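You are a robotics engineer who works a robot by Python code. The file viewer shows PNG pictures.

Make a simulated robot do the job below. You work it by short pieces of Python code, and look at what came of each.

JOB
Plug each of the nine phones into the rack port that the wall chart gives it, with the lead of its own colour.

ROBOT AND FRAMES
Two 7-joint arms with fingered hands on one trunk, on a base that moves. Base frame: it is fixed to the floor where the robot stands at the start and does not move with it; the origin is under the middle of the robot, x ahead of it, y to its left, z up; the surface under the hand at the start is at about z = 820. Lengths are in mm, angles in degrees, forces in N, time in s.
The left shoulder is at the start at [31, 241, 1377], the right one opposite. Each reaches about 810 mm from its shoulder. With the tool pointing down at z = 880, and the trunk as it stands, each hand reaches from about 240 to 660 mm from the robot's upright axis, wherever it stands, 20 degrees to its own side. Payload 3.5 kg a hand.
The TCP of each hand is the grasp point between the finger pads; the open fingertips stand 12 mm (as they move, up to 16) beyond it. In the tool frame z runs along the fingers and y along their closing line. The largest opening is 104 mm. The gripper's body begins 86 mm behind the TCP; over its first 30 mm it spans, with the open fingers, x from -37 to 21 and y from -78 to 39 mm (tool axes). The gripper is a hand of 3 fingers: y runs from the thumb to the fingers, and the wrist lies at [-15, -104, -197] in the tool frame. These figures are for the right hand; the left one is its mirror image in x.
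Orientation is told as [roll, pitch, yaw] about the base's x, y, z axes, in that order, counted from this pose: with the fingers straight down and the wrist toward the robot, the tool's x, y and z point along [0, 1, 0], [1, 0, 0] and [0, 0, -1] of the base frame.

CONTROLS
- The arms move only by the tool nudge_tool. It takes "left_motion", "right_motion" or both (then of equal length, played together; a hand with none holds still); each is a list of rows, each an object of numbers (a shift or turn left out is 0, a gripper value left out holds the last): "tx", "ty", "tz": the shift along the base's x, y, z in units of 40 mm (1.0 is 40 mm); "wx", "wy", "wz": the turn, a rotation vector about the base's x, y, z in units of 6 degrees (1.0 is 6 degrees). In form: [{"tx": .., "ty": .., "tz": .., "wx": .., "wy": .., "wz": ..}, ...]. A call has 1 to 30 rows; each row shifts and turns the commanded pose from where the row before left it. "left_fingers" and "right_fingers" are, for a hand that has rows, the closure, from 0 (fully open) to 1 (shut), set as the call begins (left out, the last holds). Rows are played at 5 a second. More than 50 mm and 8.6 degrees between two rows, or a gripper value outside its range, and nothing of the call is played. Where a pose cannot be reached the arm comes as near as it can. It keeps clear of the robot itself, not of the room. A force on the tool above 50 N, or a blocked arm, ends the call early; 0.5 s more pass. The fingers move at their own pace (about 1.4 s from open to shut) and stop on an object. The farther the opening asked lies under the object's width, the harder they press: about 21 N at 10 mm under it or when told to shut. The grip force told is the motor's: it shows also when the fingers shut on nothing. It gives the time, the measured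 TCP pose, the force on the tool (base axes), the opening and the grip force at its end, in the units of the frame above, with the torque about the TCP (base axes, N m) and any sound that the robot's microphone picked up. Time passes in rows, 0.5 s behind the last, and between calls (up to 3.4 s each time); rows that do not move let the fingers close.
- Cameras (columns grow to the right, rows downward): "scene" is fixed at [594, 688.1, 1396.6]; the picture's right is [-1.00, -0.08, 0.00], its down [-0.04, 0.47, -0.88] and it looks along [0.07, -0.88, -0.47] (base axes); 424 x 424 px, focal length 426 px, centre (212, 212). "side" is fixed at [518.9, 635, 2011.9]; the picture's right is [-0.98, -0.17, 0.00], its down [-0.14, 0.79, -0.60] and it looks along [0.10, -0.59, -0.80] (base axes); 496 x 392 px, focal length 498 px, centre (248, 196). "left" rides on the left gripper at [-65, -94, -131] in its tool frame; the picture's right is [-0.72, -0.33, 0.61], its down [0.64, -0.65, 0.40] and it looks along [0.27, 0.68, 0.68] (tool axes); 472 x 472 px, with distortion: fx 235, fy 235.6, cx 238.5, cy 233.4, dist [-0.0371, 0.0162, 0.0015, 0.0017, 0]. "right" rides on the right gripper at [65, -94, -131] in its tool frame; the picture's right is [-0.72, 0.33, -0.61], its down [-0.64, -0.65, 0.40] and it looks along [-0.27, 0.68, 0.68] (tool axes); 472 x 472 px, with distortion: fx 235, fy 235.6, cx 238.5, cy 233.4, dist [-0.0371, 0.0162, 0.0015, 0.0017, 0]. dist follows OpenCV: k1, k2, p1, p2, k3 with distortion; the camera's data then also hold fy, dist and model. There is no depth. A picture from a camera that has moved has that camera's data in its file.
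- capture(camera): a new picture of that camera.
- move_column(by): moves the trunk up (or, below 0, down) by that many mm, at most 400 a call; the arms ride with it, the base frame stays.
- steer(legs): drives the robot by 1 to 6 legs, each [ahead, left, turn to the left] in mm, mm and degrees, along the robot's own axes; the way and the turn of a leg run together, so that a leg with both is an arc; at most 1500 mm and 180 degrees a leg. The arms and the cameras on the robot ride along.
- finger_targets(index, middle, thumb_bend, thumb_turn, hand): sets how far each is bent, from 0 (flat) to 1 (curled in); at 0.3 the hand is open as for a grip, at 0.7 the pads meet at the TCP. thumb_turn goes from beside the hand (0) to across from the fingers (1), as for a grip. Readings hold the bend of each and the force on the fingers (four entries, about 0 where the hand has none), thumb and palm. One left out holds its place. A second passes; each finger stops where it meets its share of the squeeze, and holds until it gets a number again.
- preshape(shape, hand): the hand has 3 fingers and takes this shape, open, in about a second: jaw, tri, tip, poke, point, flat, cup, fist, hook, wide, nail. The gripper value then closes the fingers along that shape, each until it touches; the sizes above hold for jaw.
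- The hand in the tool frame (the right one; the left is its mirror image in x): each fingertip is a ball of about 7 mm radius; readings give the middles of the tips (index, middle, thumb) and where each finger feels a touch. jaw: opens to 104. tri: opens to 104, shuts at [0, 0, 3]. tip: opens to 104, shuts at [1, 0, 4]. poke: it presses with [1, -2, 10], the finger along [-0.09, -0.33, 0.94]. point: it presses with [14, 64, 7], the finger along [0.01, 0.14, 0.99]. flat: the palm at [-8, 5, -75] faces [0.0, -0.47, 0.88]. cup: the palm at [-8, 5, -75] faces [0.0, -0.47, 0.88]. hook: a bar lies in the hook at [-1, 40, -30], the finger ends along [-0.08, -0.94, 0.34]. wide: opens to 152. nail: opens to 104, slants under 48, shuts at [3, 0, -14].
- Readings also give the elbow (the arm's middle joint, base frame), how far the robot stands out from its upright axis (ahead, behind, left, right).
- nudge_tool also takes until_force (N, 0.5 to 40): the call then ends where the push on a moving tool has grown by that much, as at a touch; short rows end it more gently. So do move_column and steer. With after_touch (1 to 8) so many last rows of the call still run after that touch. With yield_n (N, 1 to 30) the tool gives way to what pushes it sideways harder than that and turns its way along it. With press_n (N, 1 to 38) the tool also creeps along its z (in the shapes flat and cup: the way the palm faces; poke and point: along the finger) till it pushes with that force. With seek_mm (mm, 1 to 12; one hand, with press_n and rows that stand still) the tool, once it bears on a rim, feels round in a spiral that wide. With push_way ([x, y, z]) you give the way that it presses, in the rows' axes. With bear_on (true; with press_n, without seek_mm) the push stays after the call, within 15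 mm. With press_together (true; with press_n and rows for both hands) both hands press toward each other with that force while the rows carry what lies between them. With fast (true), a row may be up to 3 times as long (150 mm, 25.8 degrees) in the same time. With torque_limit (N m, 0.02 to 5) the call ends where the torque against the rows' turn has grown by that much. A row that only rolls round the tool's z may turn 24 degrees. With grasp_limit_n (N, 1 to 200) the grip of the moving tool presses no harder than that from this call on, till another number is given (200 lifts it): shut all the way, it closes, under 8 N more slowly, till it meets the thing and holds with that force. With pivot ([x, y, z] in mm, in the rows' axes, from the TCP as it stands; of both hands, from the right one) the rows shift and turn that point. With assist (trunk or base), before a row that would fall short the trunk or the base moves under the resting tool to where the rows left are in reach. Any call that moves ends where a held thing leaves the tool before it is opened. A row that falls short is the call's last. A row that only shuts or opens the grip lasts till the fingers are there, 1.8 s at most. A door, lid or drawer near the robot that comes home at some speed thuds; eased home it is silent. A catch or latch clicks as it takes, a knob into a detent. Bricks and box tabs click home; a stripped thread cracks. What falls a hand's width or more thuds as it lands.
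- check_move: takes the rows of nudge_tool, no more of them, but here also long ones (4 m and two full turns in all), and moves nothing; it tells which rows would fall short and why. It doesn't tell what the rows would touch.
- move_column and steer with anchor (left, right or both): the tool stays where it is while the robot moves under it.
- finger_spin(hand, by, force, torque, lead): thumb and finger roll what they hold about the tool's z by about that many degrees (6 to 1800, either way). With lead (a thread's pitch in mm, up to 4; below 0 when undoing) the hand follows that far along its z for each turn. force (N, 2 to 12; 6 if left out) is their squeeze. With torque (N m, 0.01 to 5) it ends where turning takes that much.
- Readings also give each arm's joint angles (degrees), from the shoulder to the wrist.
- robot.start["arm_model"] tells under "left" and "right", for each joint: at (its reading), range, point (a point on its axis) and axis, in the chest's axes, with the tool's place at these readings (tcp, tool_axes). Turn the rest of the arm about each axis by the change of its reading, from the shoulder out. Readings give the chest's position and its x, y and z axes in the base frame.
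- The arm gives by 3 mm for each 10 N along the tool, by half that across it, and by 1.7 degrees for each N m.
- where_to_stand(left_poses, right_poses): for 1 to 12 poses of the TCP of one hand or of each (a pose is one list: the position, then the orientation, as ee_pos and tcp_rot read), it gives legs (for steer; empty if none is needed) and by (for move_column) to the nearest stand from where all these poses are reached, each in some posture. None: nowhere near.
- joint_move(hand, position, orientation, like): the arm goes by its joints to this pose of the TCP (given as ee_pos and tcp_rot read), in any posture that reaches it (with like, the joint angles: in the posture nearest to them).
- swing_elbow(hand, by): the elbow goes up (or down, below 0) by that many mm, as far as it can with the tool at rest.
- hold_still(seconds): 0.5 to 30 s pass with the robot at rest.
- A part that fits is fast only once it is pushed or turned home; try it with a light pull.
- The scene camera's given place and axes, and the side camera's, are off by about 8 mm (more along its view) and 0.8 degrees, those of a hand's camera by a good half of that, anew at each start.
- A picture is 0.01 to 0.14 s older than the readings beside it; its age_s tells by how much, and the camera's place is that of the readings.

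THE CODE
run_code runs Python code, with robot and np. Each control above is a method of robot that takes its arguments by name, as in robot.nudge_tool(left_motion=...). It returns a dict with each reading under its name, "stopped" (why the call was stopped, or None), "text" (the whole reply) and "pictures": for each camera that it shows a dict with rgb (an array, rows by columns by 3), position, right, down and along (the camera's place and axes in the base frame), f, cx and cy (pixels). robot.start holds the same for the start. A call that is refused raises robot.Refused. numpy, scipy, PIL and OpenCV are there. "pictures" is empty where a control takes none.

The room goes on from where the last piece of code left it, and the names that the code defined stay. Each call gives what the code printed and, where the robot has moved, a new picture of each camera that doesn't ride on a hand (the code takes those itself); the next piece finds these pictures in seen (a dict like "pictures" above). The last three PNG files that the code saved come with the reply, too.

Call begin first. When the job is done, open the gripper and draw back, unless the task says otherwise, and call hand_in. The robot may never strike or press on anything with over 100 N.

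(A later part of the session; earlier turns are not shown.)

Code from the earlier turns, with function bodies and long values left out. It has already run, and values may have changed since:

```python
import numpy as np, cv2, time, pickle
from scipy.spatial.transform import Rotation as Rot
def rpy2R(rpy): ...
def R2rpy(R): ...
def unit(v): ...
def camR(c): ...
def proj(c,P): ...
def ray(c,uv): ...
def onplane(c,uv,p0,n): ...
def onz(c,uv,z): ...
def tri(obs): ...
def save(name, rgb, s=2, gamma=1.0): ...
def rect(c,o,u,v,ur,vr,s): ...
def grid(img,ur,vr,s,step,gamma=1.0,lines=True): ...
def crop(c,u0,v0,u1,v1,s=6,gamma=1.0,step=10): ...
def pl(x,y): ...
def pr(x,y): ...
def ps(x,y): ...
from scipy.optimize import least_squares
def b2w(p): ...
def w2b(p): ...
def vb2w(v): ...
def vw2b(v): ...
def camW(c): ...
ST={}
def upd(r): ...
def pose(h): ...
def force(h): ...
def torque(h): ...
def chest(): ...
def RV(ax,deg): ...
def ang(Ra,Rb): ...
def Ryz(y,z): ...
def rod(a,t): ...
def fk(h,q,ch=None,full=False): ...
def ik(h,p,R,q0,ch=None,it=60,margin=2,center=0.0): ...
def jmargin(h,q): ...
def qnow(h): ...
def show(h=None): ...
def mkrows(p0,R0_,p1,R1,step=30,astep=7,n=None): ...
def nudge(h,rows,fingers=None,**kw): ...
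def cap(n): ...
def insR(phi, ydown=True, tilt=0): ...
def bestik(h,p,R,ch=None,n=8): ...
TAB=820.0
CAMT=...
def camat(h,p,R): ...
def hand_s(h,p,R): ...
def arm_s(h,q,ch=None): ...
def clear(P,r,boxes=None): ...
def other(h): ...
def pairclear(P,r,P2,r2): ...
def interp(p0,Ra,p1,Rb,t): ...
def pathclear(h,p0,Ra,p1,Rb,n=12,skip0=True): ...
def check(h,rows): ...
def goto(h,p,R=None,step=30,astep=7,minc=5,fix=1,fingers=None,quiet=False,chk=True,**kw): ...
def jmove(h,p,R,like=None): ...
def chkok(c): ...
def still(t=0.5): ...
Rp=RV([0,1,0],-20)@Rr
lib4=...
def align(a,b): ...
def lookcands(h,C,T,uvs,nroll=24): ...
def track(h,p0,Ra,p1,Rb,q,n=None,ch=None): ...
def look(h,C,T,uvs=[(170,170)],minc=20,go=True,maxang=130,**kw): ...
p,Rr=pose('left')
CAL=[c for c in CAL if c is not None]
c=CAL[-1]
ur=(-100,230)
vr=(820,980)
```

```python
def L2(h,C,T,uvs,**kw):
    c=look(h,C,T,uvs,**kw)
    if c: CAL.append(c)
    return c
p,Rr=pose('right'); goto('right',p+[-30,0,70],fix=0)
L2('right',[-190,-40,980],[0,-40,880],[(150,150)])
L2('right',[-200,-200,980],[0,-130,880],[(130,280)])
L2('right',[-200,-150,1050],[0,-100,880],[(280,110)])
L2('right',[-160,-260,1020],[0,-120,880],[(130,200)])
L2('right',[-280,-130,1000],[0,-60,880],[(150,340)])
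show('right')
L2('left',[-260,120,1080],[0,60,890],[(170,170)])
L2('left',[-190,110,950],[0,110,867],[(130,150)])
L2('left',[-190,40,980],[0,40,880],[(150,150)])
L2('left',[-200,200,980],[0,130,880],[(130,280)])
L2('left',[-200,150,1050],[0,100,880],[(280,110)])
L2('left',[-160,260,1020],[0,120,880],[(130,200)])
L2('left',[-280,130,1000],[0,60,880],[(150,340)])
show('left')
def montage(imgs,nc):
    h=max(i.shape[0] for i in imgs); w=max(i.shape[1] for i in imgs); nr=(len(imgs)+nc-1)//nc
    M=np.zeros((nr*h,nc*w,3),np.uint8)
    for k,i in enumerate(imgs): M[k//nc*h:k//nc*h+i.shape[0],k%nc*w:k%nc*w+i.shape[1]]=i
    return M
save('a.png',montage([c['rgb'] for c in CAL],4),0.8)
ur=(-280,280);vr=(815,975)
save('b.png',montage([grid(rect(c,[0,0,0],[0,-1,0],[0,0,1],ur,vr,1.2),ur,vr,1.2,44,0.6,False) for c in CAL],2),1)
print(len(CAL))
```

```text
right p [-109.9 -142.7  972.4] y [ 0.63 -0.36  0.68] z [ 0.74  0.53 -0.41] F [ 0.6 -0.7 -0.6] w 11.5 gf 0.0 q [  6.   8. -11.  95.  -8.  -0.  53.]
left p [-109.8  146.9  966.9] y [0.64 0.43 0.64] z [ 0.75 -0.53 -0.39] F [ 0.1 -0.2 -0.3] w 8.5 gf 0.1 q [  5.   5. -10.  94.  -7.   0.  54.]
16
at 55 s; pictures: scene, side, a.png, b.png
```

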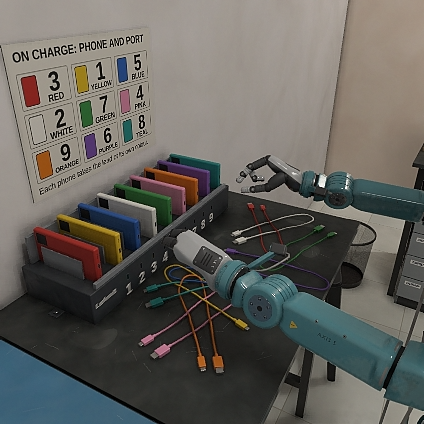

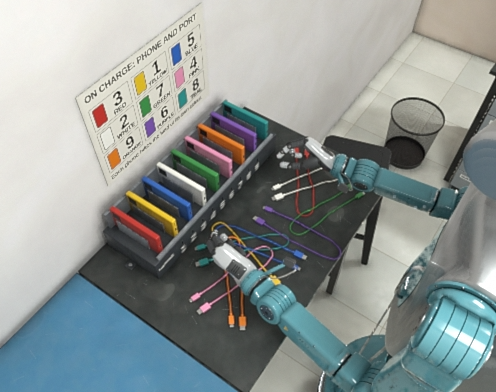

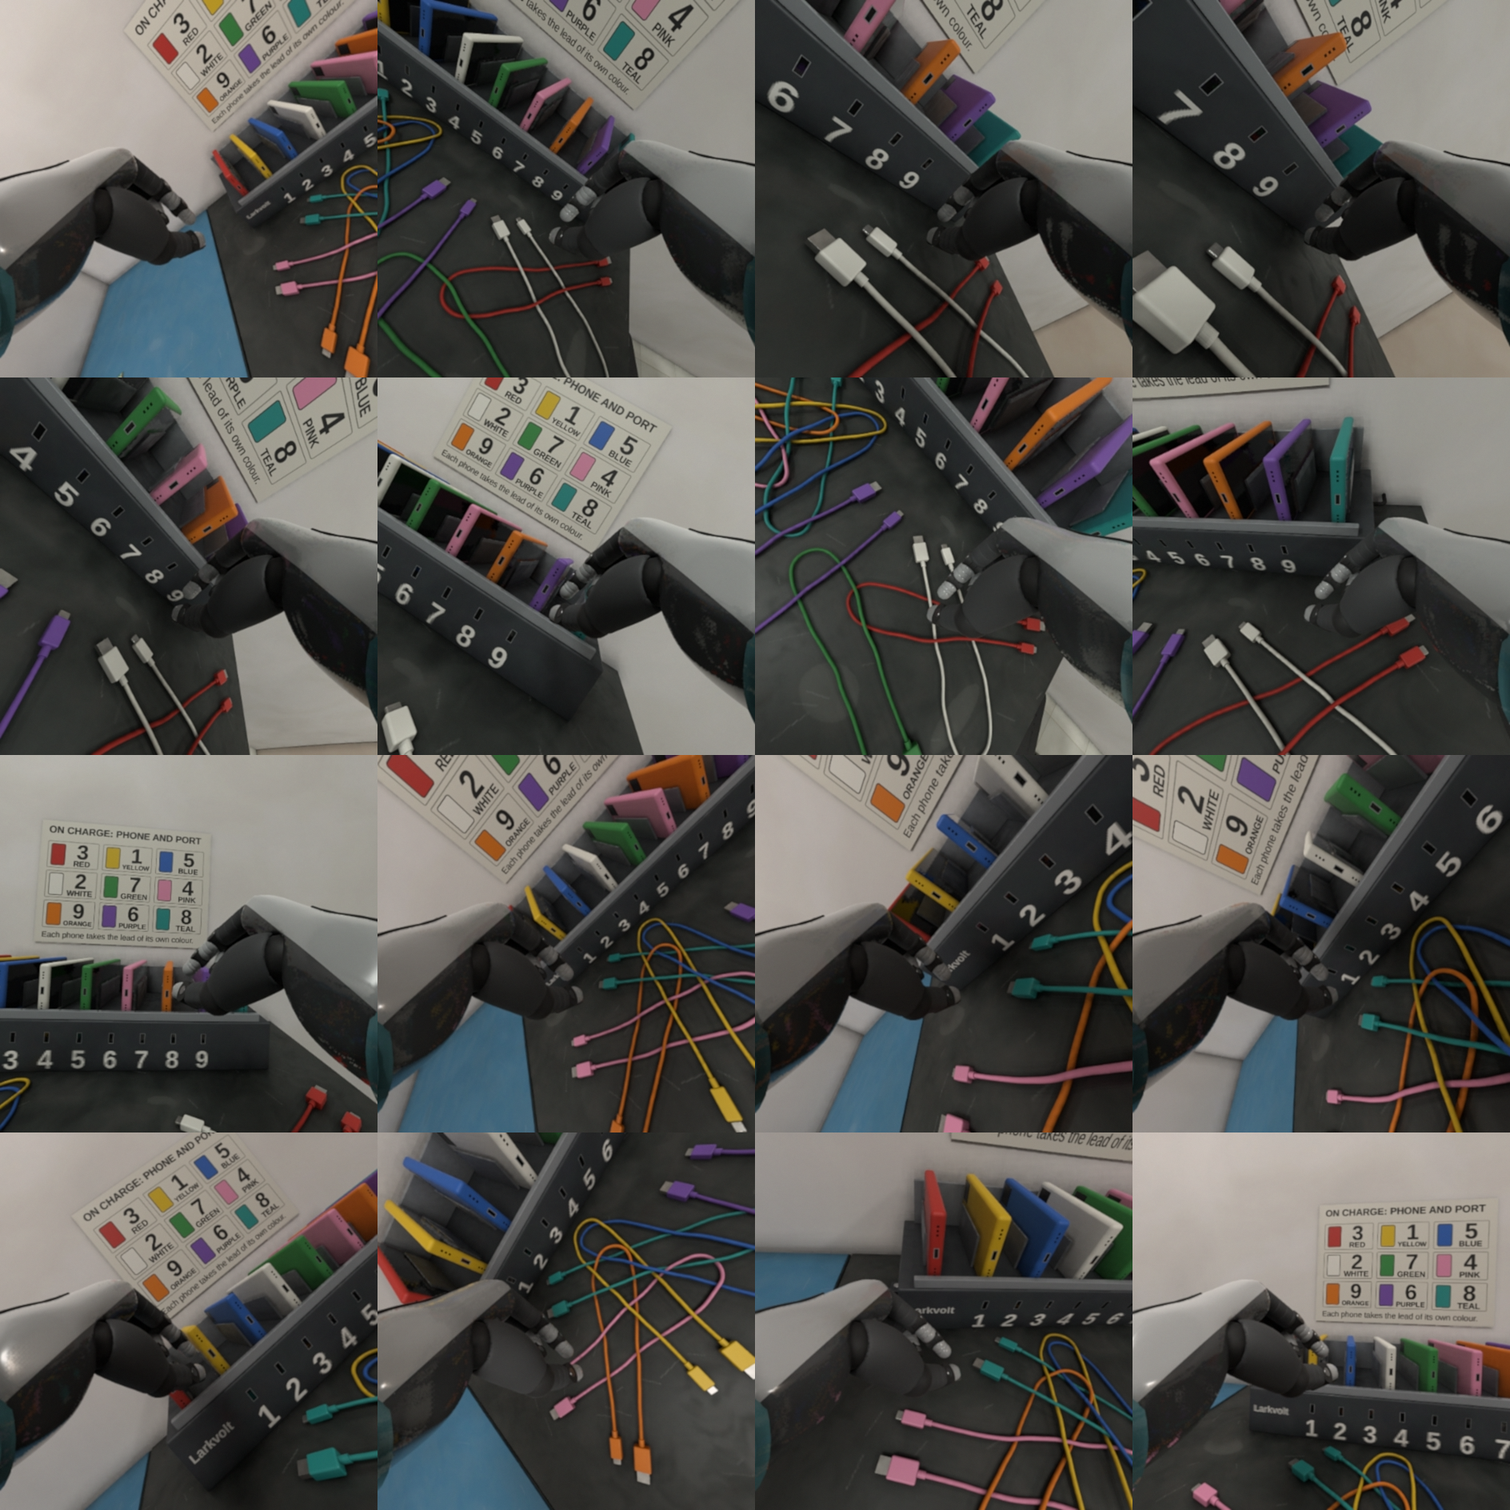

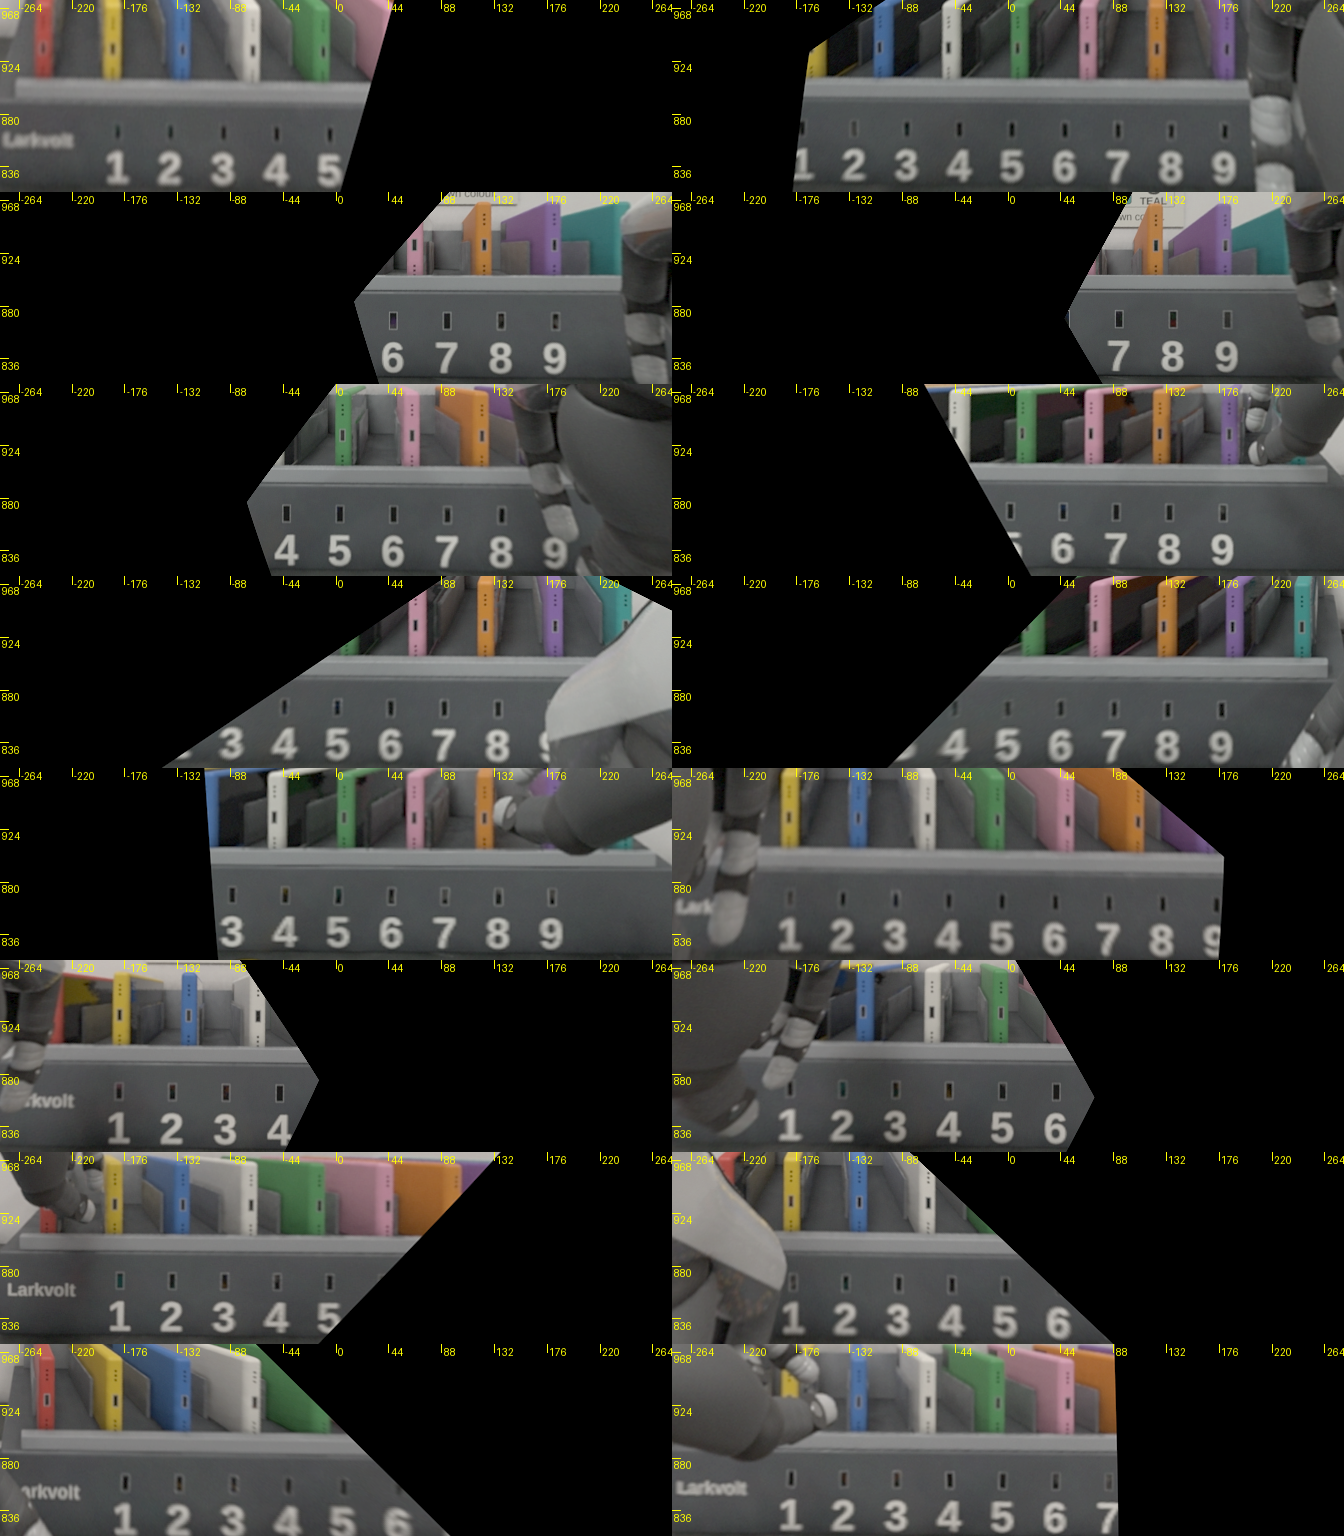

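```python
from scipy import ndimage as ndi
def handmask(h):
    m=np.zeros((472,472),np.uint8)
    pts=np.array([[472,195],[330,168],[305,175],[245,232],[222,262],[208,295],[225,315],[275,330],[350,310],[400,370],[472,445]],np.int32)
    if h=='left': pts=pts*[-1,1]+[474,5]
    cv2.fillPoly(m,[pts.astype(np.int32)],1); return m
def visible(c,P,marg=3):
    uv=proj(c,P); q=(P-c['position'])@camR(c).T
    if (q[:,2]<10).any() or (np.hypot(q[:,0],q[:,1])>1.7*q[:,2]).any(): return False
    if (uv<marg).any() or (uv>471-marg).any(): return False
    m=handmask(c['name']); return not m[uv[:,1].astype(int),uv[:,0].astype(int)].any()
def corners(P,a,b): return P+np.array([[0,i*a,j*b] for i in(-1,0,1) for j in (-1,0,1)])
def patch(c,P,a,b,s=5): return rect(c,P,[0,-1,0],[0,0,1],(-a,a+1e-6),(-b-1e-6,b),s)
def darkslot(c,P,w,hh,a=9,b=14,s=5):
    g=patch(c,P,a,b,s).astype(np.float32).max(2)
    Y,X=np.mgrid[-int((hh/2+2)*s):int((hh/2+2)*s)+1,-int((w/2+2)*s):int((w/2+2)*s)+1]/s
    T=1-np.clip(w/2-abs(X)+.5,0,1)*np.clip(hh/2-abs(Y)+.5,0,1)
    m=cv2.matchTemplate(g,T.astype(np.float32),cv2.TM_CCOEFF_NORMED); j,i=np.unravel_index(m.argmax(),m.shape)
    u=(i+T.shape[1]//2)/s-a; v=b-(j+T.shape[0]//2)/s
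    return P+[0,-u,v],m.max()
def digit(c,P,s=4):
    g=patch(c,P,21,21,s).astype(float).mean(2); bg=np.percentile(g,30); fg=np.percentile(g,97)
    w=np.clip((g-bg)/(fg-bg),0,1); lab,n=ndi.label(w>0.45)
    k=1+np.argmax(ndi.sum(w,lab,range(1,n+1))); m=ndi.binary_dilation(lab==k,iterations=6)
    j,i=ndi.center_of_mass(np.clip(w-0.15,0,1)*m); return P+[0,-(i/s-21),21-j/s]
LM={}
for i in range(9):
    LM['d%d'%i]=np.array([0,176-44*i,837.]); LM['p%d'%i]=np.array([0,176-44*i,867.]); LM['s%d'%i]=np.array([10,240-60*i,929.])
def detect(cams,LM,wide=True):
    OB=[]
    for k,c in enumerate(cams):
        for n,P in LM.items():
            if n[0]=='d':
                if not visible(c,corners(P,17,17)): continue
                Q=digit(c,P); sc=1
            elif n[0]=='p':
                if not visible(c,corners(P,8,12)): continue
                Q,sc=darkslot(c,P,5,12.6,*( (13,17) if wide else (7,11)))
            else:
                if not visible(c,corners(P,8,10)): continue
                Q,sc=darkslot(c,P,3,8.4,*( (13,14) if wide else (6,9)))
            if sc>0.55: OB.append((k,n,proj(c,Q)))
    return OB
def corr(c,x):
    c=dict(c); M=camR(c); c['position']=c['position']+x[:3]@M
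    M=Rot.from_rotvec(np.radians(x[3:6])).as_matrix()@M
    c['right'],c['down'],c['along']=M; return c
def BA(OB,cams,LM,sp=0.4,sr=0.1):
    names=sorted(set(o[1] for o in OB)); ix={n:i for i,n in enumerate(names)}; nv=len(cams)
    by=[([ix[o[1]] for o in OB if o[0]==k],np.array([o[2] for o in OB if o[0]==k]).reshape(-1,2)) for k in range(nv)]
    def un(x): return dict(left=x[:6],right=x[6:12]),x[12:12+6*nv].reshape(nv,6),x[12+6*nv:].reshape(-1,3)
    def res(x,raw=False):
        m,v,P=un(x); e=[]
        for k,c in enumerate(cams):
            e.append((proj(corr(corr(c,m[c['name']]),v[k]),P[by[k][0]])-by[k][1]))
        if raw: return e
        return np.r_[np.concatenate(e).ravel()/0.25,(v/([sp]*3+[sr]*3)).ravel(),x[:12]/([5]*3+[.6]*3+[5]*3+[.6]*3)]
    x0=np.r_[np.zeros(12+6*nv),np.array([LM[n] for n in names]).ravel()]
    s=least_squares(res,x0,loss='soft_l1',x_scale='jac',max_nfev=40)
    m,v,P=un(s.x); return m,v,dict(zip(names,P)),res(s.x,True),s
OB=detect(CAL,LM); print(len(OB))
MC,V,LM1,E,s=BA(OB,CAL,LM); print(MC)
cams=[corr(c,MC[c['name']]) for c in CAL]
LM.update(LM1)
for i in range(9): LM['s%d'%i]=np.array([LM1['s4'][0],LM1['s4'][1]+240-60*i,LM1['s4'][2]])
OB=detect(cams,LM,False); print(len(OB))
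MC,V,LM1,E,s=BA(OB,CAL,LM); print(MC); print(V)
print([round(float(np.sqrt(np.median(e**2))),2) for e in E])
for n in LM1: print(n,LM1[n])
print(np.sqrt(np.diag(np.linalg.inv(s.jac.T@s.jac)))[:12])
```

```text
215
{'left': array([ 3.44, -3.68, -4.02,  0.02, -0.26,  0.52]), 'right': array([-1.82,  0.7 , -1.72, -0.1 , -0.05,  0.26])}
215
{'left': array([ 3.  , -3.71, -3.79, -0.01, -0.31,  0.51]), 'right': array([-1.9 ,  0.72, -1.84, -0.11, -0.09,  0.23])}
[[-0.1   0.09 -0.07  0.05 -0.01 -0.01]
 [-0.04  0.15 -0.45  0.01  0.04 -0.02]
 [-0.02 -0.27  0.22 -0.02  0.03 -0.05]
 [-0.01  0.11 -0.51 -0.01 -0.    0.01]
 [ 0.03 -0.58  0.49 -0.06 -0.1   0.03]
 [-0.08  0.12 -0.29 -0.02  0.13  0.07]
 [ 0.19 -0.1   1.31  0.04 -0.06 -0.06]
 [-0.04 -0.03 -0.03 -0.01 -0.04 -0.05]
 [-0.02  0.53 -0.02  0.07  0.02  0.1 ]
 [ 0.12 -0.15 -0.28 -0.04 -0.1   0.  ]
 [-0.75 -0.02  0.19  0.02  0.14  0.03]
 [ 0.03 -0.01 -0.42 -0.03  0.   -0.06]
 [ 0.01 -0.09  0.29 -0.04  0.03 -0.01]
 [ 0.3   0.12 -0.24  0.03 -0.09 -0.03]
 [-0.29  0.18  0.15  0.1   0.06  0.  ]
 [ 0.48 -0.14  0.27 -0.09 -0.02  0.14]]
[0.06, 0.08, 0.09, 0.05, 0.07, 0.04, 0.05, 0.05, 0.08, 0.07, 0.06, 0.08, 0.07, 0.06, 0.06, 0.06]
d0 [ -2.69 174.32 837.5 ]
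d1 [ -2.86 130.32 838.05]
d2 [ -3.01  85.51 838.26]
d3 [ -3.38  41.32 837.95]
d4 [ -3.86  -1.74 838.87]
d5 [ -4.16 -45.25 838.35]
d6 [ -4.33 -90.18 841.47]
d7 [  -4.53 -133.82  838.61]
d8 [  -5.04 -178.07  839.04]
p0 [ -2.89 174.12 867.75]
p1 [ -3.12 130.12 867.73]
p2 [ -3.29  86.15 867.7 ]
p3 [ -3.63  42.15 867.73]
p4 [ -3.91  -1.9  867.69]
p5 [ -4.22 -45.88 867.89]
p6 [ -4.51 -90.04 867.96]
p7 [  -4.92 -134.11  868.12]
p8 [  -5.05 -178.31  868.11]
s0 [  6.9  237.95 929.6 ]
s1 [  7.02 178.19 929.54]
s2 [  6.93 118.21 929.58]
s3 [  6.45  58.21 929.76]
s4 [  6.17  -1.77 929.88]
s5 [  5.68 -61.93 930.07]
s6 [   5.36 -122.02  930.22]
s7 [   4.98 -182.22  930.38]
s8 [ 128.11 -231.16  862.2 ]
[0.6  0.5  0.56 0.1  0.1  0.1  0.57 0.52 0.52 0.1  0.1  0.1 ]
at 55 s; pictures: none, as the robot has not moved
```

```python
_cap0=cap
def cap(n):
    c=_cap0(n)
    return corr(c,MC[n]) if n in MC else c
CC=[corr(corr(c,MC[c['name']]),V[k]) for k,c in enumerate(CAL)]
def PORT(n): y=174.15-44.04*(n-1); return np.array([-3.95+0.0063*y,y,867.85])
COLS=['red','yellow','blue','white','green','pink','orange','purple','teal']
CHART=dict(red=3,yellow=1,blue=5,white=2,green=7,pink=4,orange=9,purple=6,teal=8)
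def SOCK(col): y=238.1-60.03*COLS.index(col); return np.array([6.1+0.0063*y,y,929.9])
AX=unit([1,-0.0063,0])
pickle.dump(dict(MC=MC,CAL=CAL),open('cal.pkl','wb'))
def top(c,x0,x1,y0,y1,z=826,s=4,step=20,gamma=0.7,lines=False):
    # horizontal axis label = -y
    ur=(-y1,-y0); vr=(x0,x1)
    return grid(rect(c,[0,0,z],[0,-1,0],[1,0,0],ur,vr,s),ur,vr,s,step,gamma,lines)
save('a.png',montage([top(CC[k],-170,-70,-190,-80,828,5,10) for k in (1,2,4,6,7,3)],3),1)
save('b.png',crop(CC[2],40,260,200,380,8,0.7),1)
save('c.png',crop(CC[3],0,280,180,460,6,0.7),1)
```

```text
at 55 s; pictures: a.png, b.png, c.png
```

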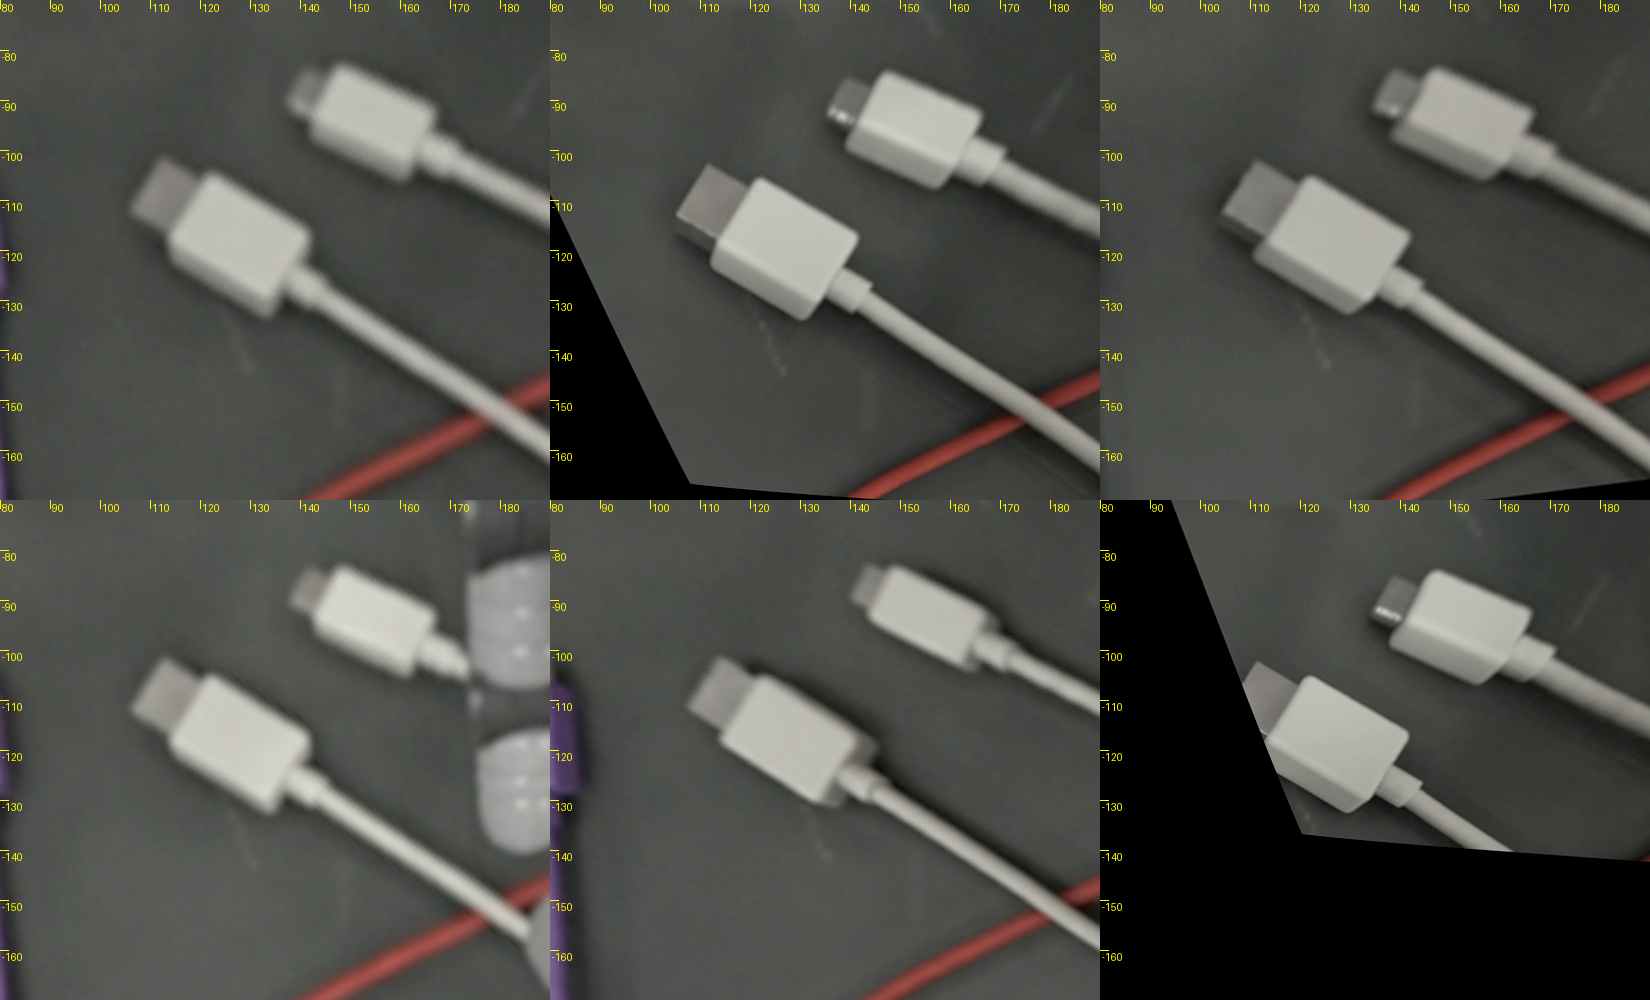

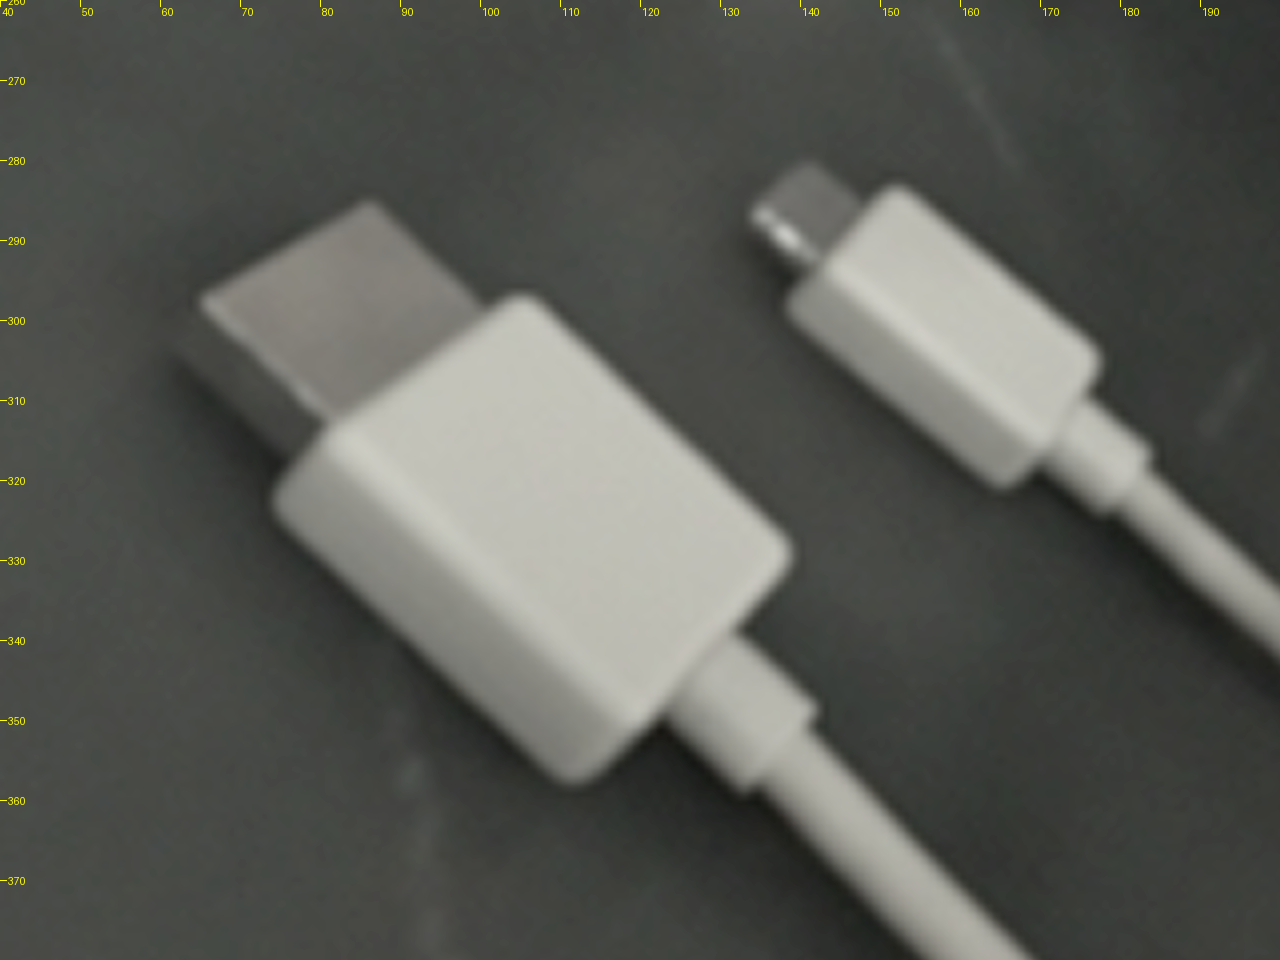

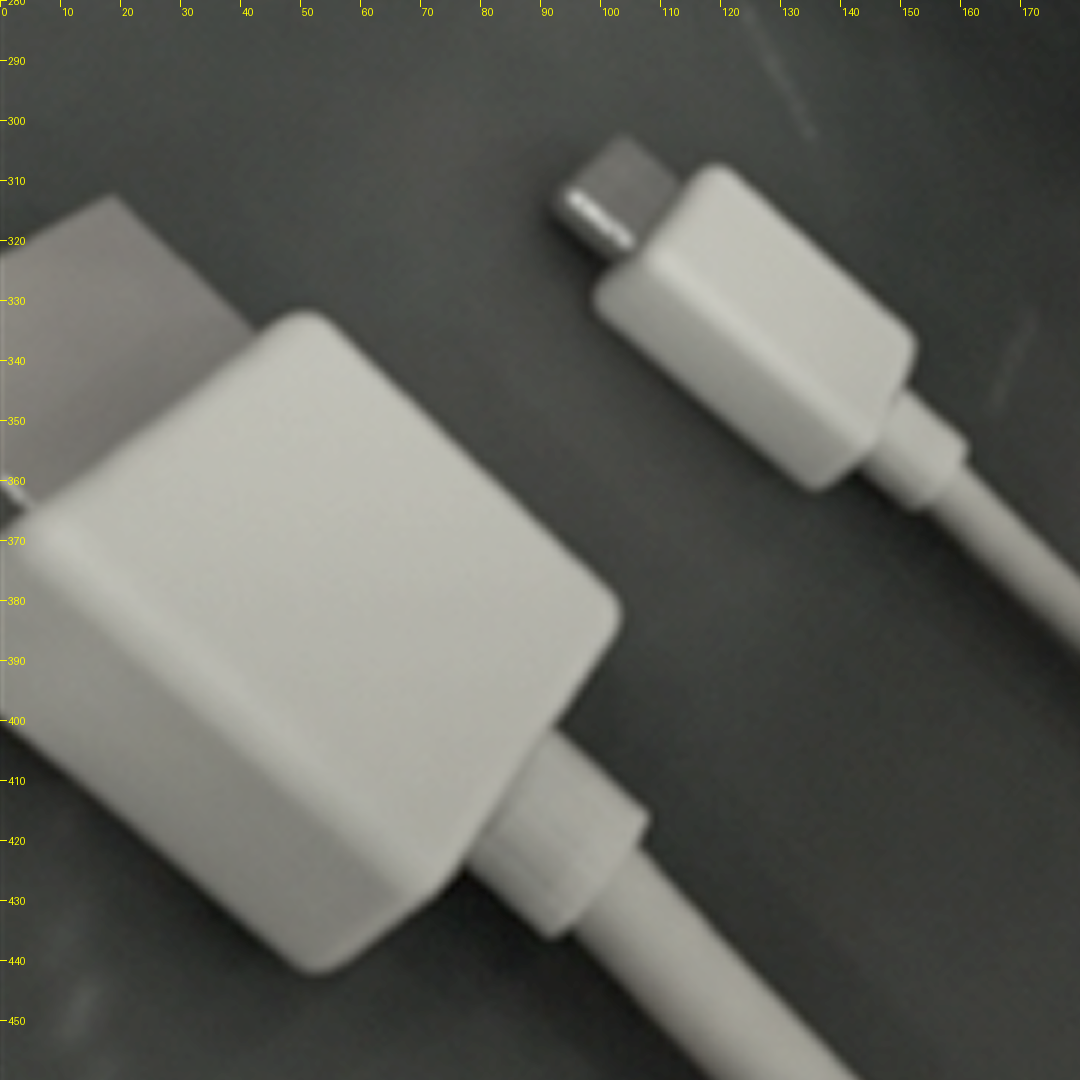

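```python
p,Rr=pose('left'); goto('left',p+[-30,100,80],fix=0)
Rt=insR(20); pt=np.array([-110,-110,1000.])
q,m=track('right',*pose('right'),pt,Rt,qnow('right')); print(q,m)
goto('right',pt,Rt,fingers=0.85); still(); show(); print(ST['right_fingertips'],ST['right_bend'])
p,Rr=pose('right'); T=p+Rr@[0,0,-50]
c=look('left',T+Rr@[-210,10,0],T,[(150,170),(130,250)]); HV=[c]
save('a.png',c['rgb'],2,0.7)
ur=(-220,40);vr=(-80,140)
save('b.png',grid(rect(c,p,Rr[:,2],-Rr[:,1],ur,vr,4),ur,vr,4,20,0.6),1)
```

```text
OFF left [-1.5  0.5  2.1] 0.0
[ 13.23 -16.82  -1.73 110.1    2.   -69.39 157.15] 6.1831071055531055
left p [-141.   247.2 1048.5] y [0.64 0.43 0.64] z [ 0.75 -0.53 -0.39] F [ 0.2 -0.2  0.3] w 8.5 gf 0.1 q [  0.  26.  -4. 113.   6. -11.  62.]
right p [-110.6 -110.5 1000.5] y [ 0. -0. -1.] z [0.94 0.34 0.  ] F [-0.4 -1.  -0.5] w 15.9 gf 0.1 q [ 15.  -3. -12. 110.   6. -68. 173.]
[[0.5, 14.6, 4.8], [-8.5, -3.4, -47.2], [0.3, -14.8, 2.7]] [0.64, 0.93, 0.64, 1.0]
at 67 s; pictures: scene, side, a.png, b.png
```

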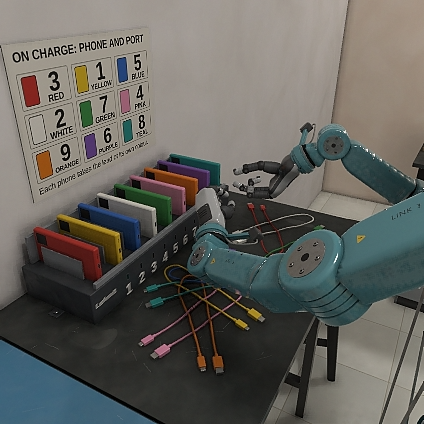

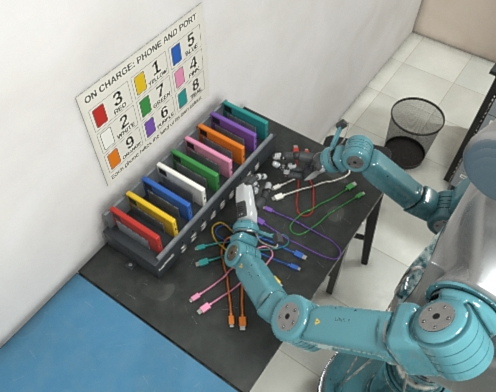

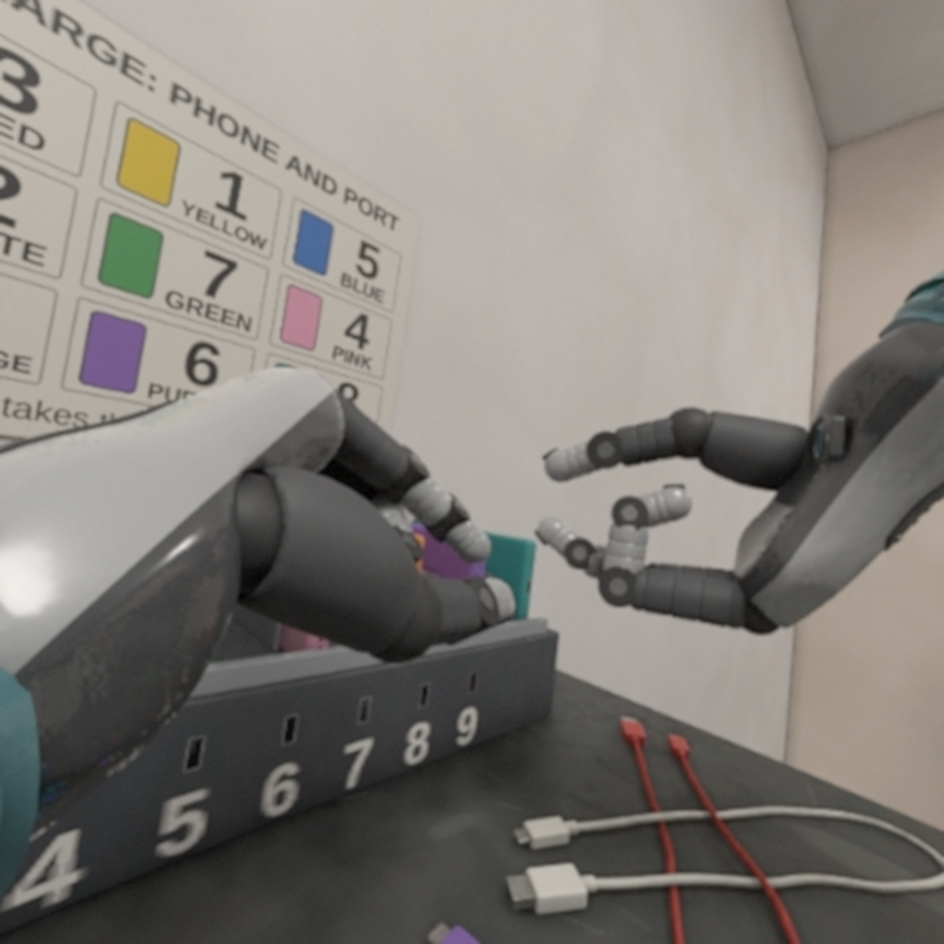

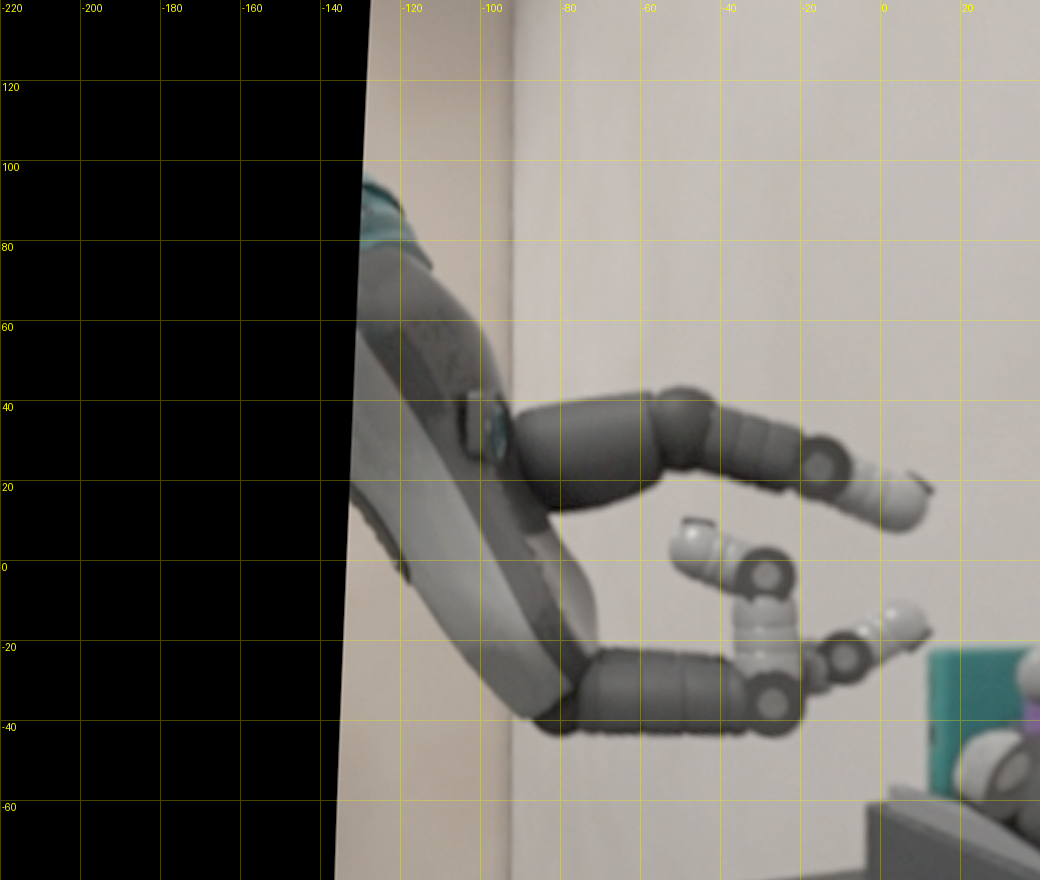

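```python
HS=np.array([[0,14,4,8],[0,-14,3,8],[0,23,-9,8],[0,30,-25,9],[-9,34,-26,8],[-9,4,-28,8],[-9,-3,-46,8],[5,33,-50,9],[-10,33,-50,9],[8,30,-80,12],[-14,30,-80,12],[-4,10,-90,22],[-6,-15,-105,25],[-10,-42,-120,28],
  [0,-23,-15,9],[3,-28,-32,10],[5,-33,-50,12],[8,-27,-72,16],[-15,-66,-147,38],[-15,-104,-197,52],[65,-94,-131,24],[40,-90,-145,18]],float)
BOX=[((-365,-395,0),(200,1500,TAB)),((-4,-272,0),(200,272,906)),((5,-250,0),(200,250,969)),((180,-2000,0),(400,2000,3000))]
p,Rr=pose('left'); goto('left',p+[-20,80,100],fix=0)
cl=look('left',[-260,130,1130],[-170,130,820],[(150,190)],maxang=170)
cr=look('right',[-260,-130,1130],[-190,-130,820],[(150,190)],maxang=170)
show()
save('a.png',top(cl,-400,20,-150,400,825,2.5,40),1)
save('b.png',top(cr,-400,20,-400,150,825,2.5,40),1)
```

```text
left p [-231.1  211.3  979.2] y [ 0.91  0.11 -0.39] z [-0.4   0.05 -0.91] F [-0.5  0.6 -0.8] w 8.5 gf 0.2 q [ 120.   32. -139.  107.   86.  -52.   76.]
right p [-304.6 -112.7  962.6] y [-0.   -0.76 -0.65] z [ 0.14  0.64 -0.76] F [0.3 0.5 0.2] w 15.9 gf 0.1 q [  34.   30.  -43.  127.   45. -115.  157.]
at 76 s; pictures: scene, side, a.png, b.png
```

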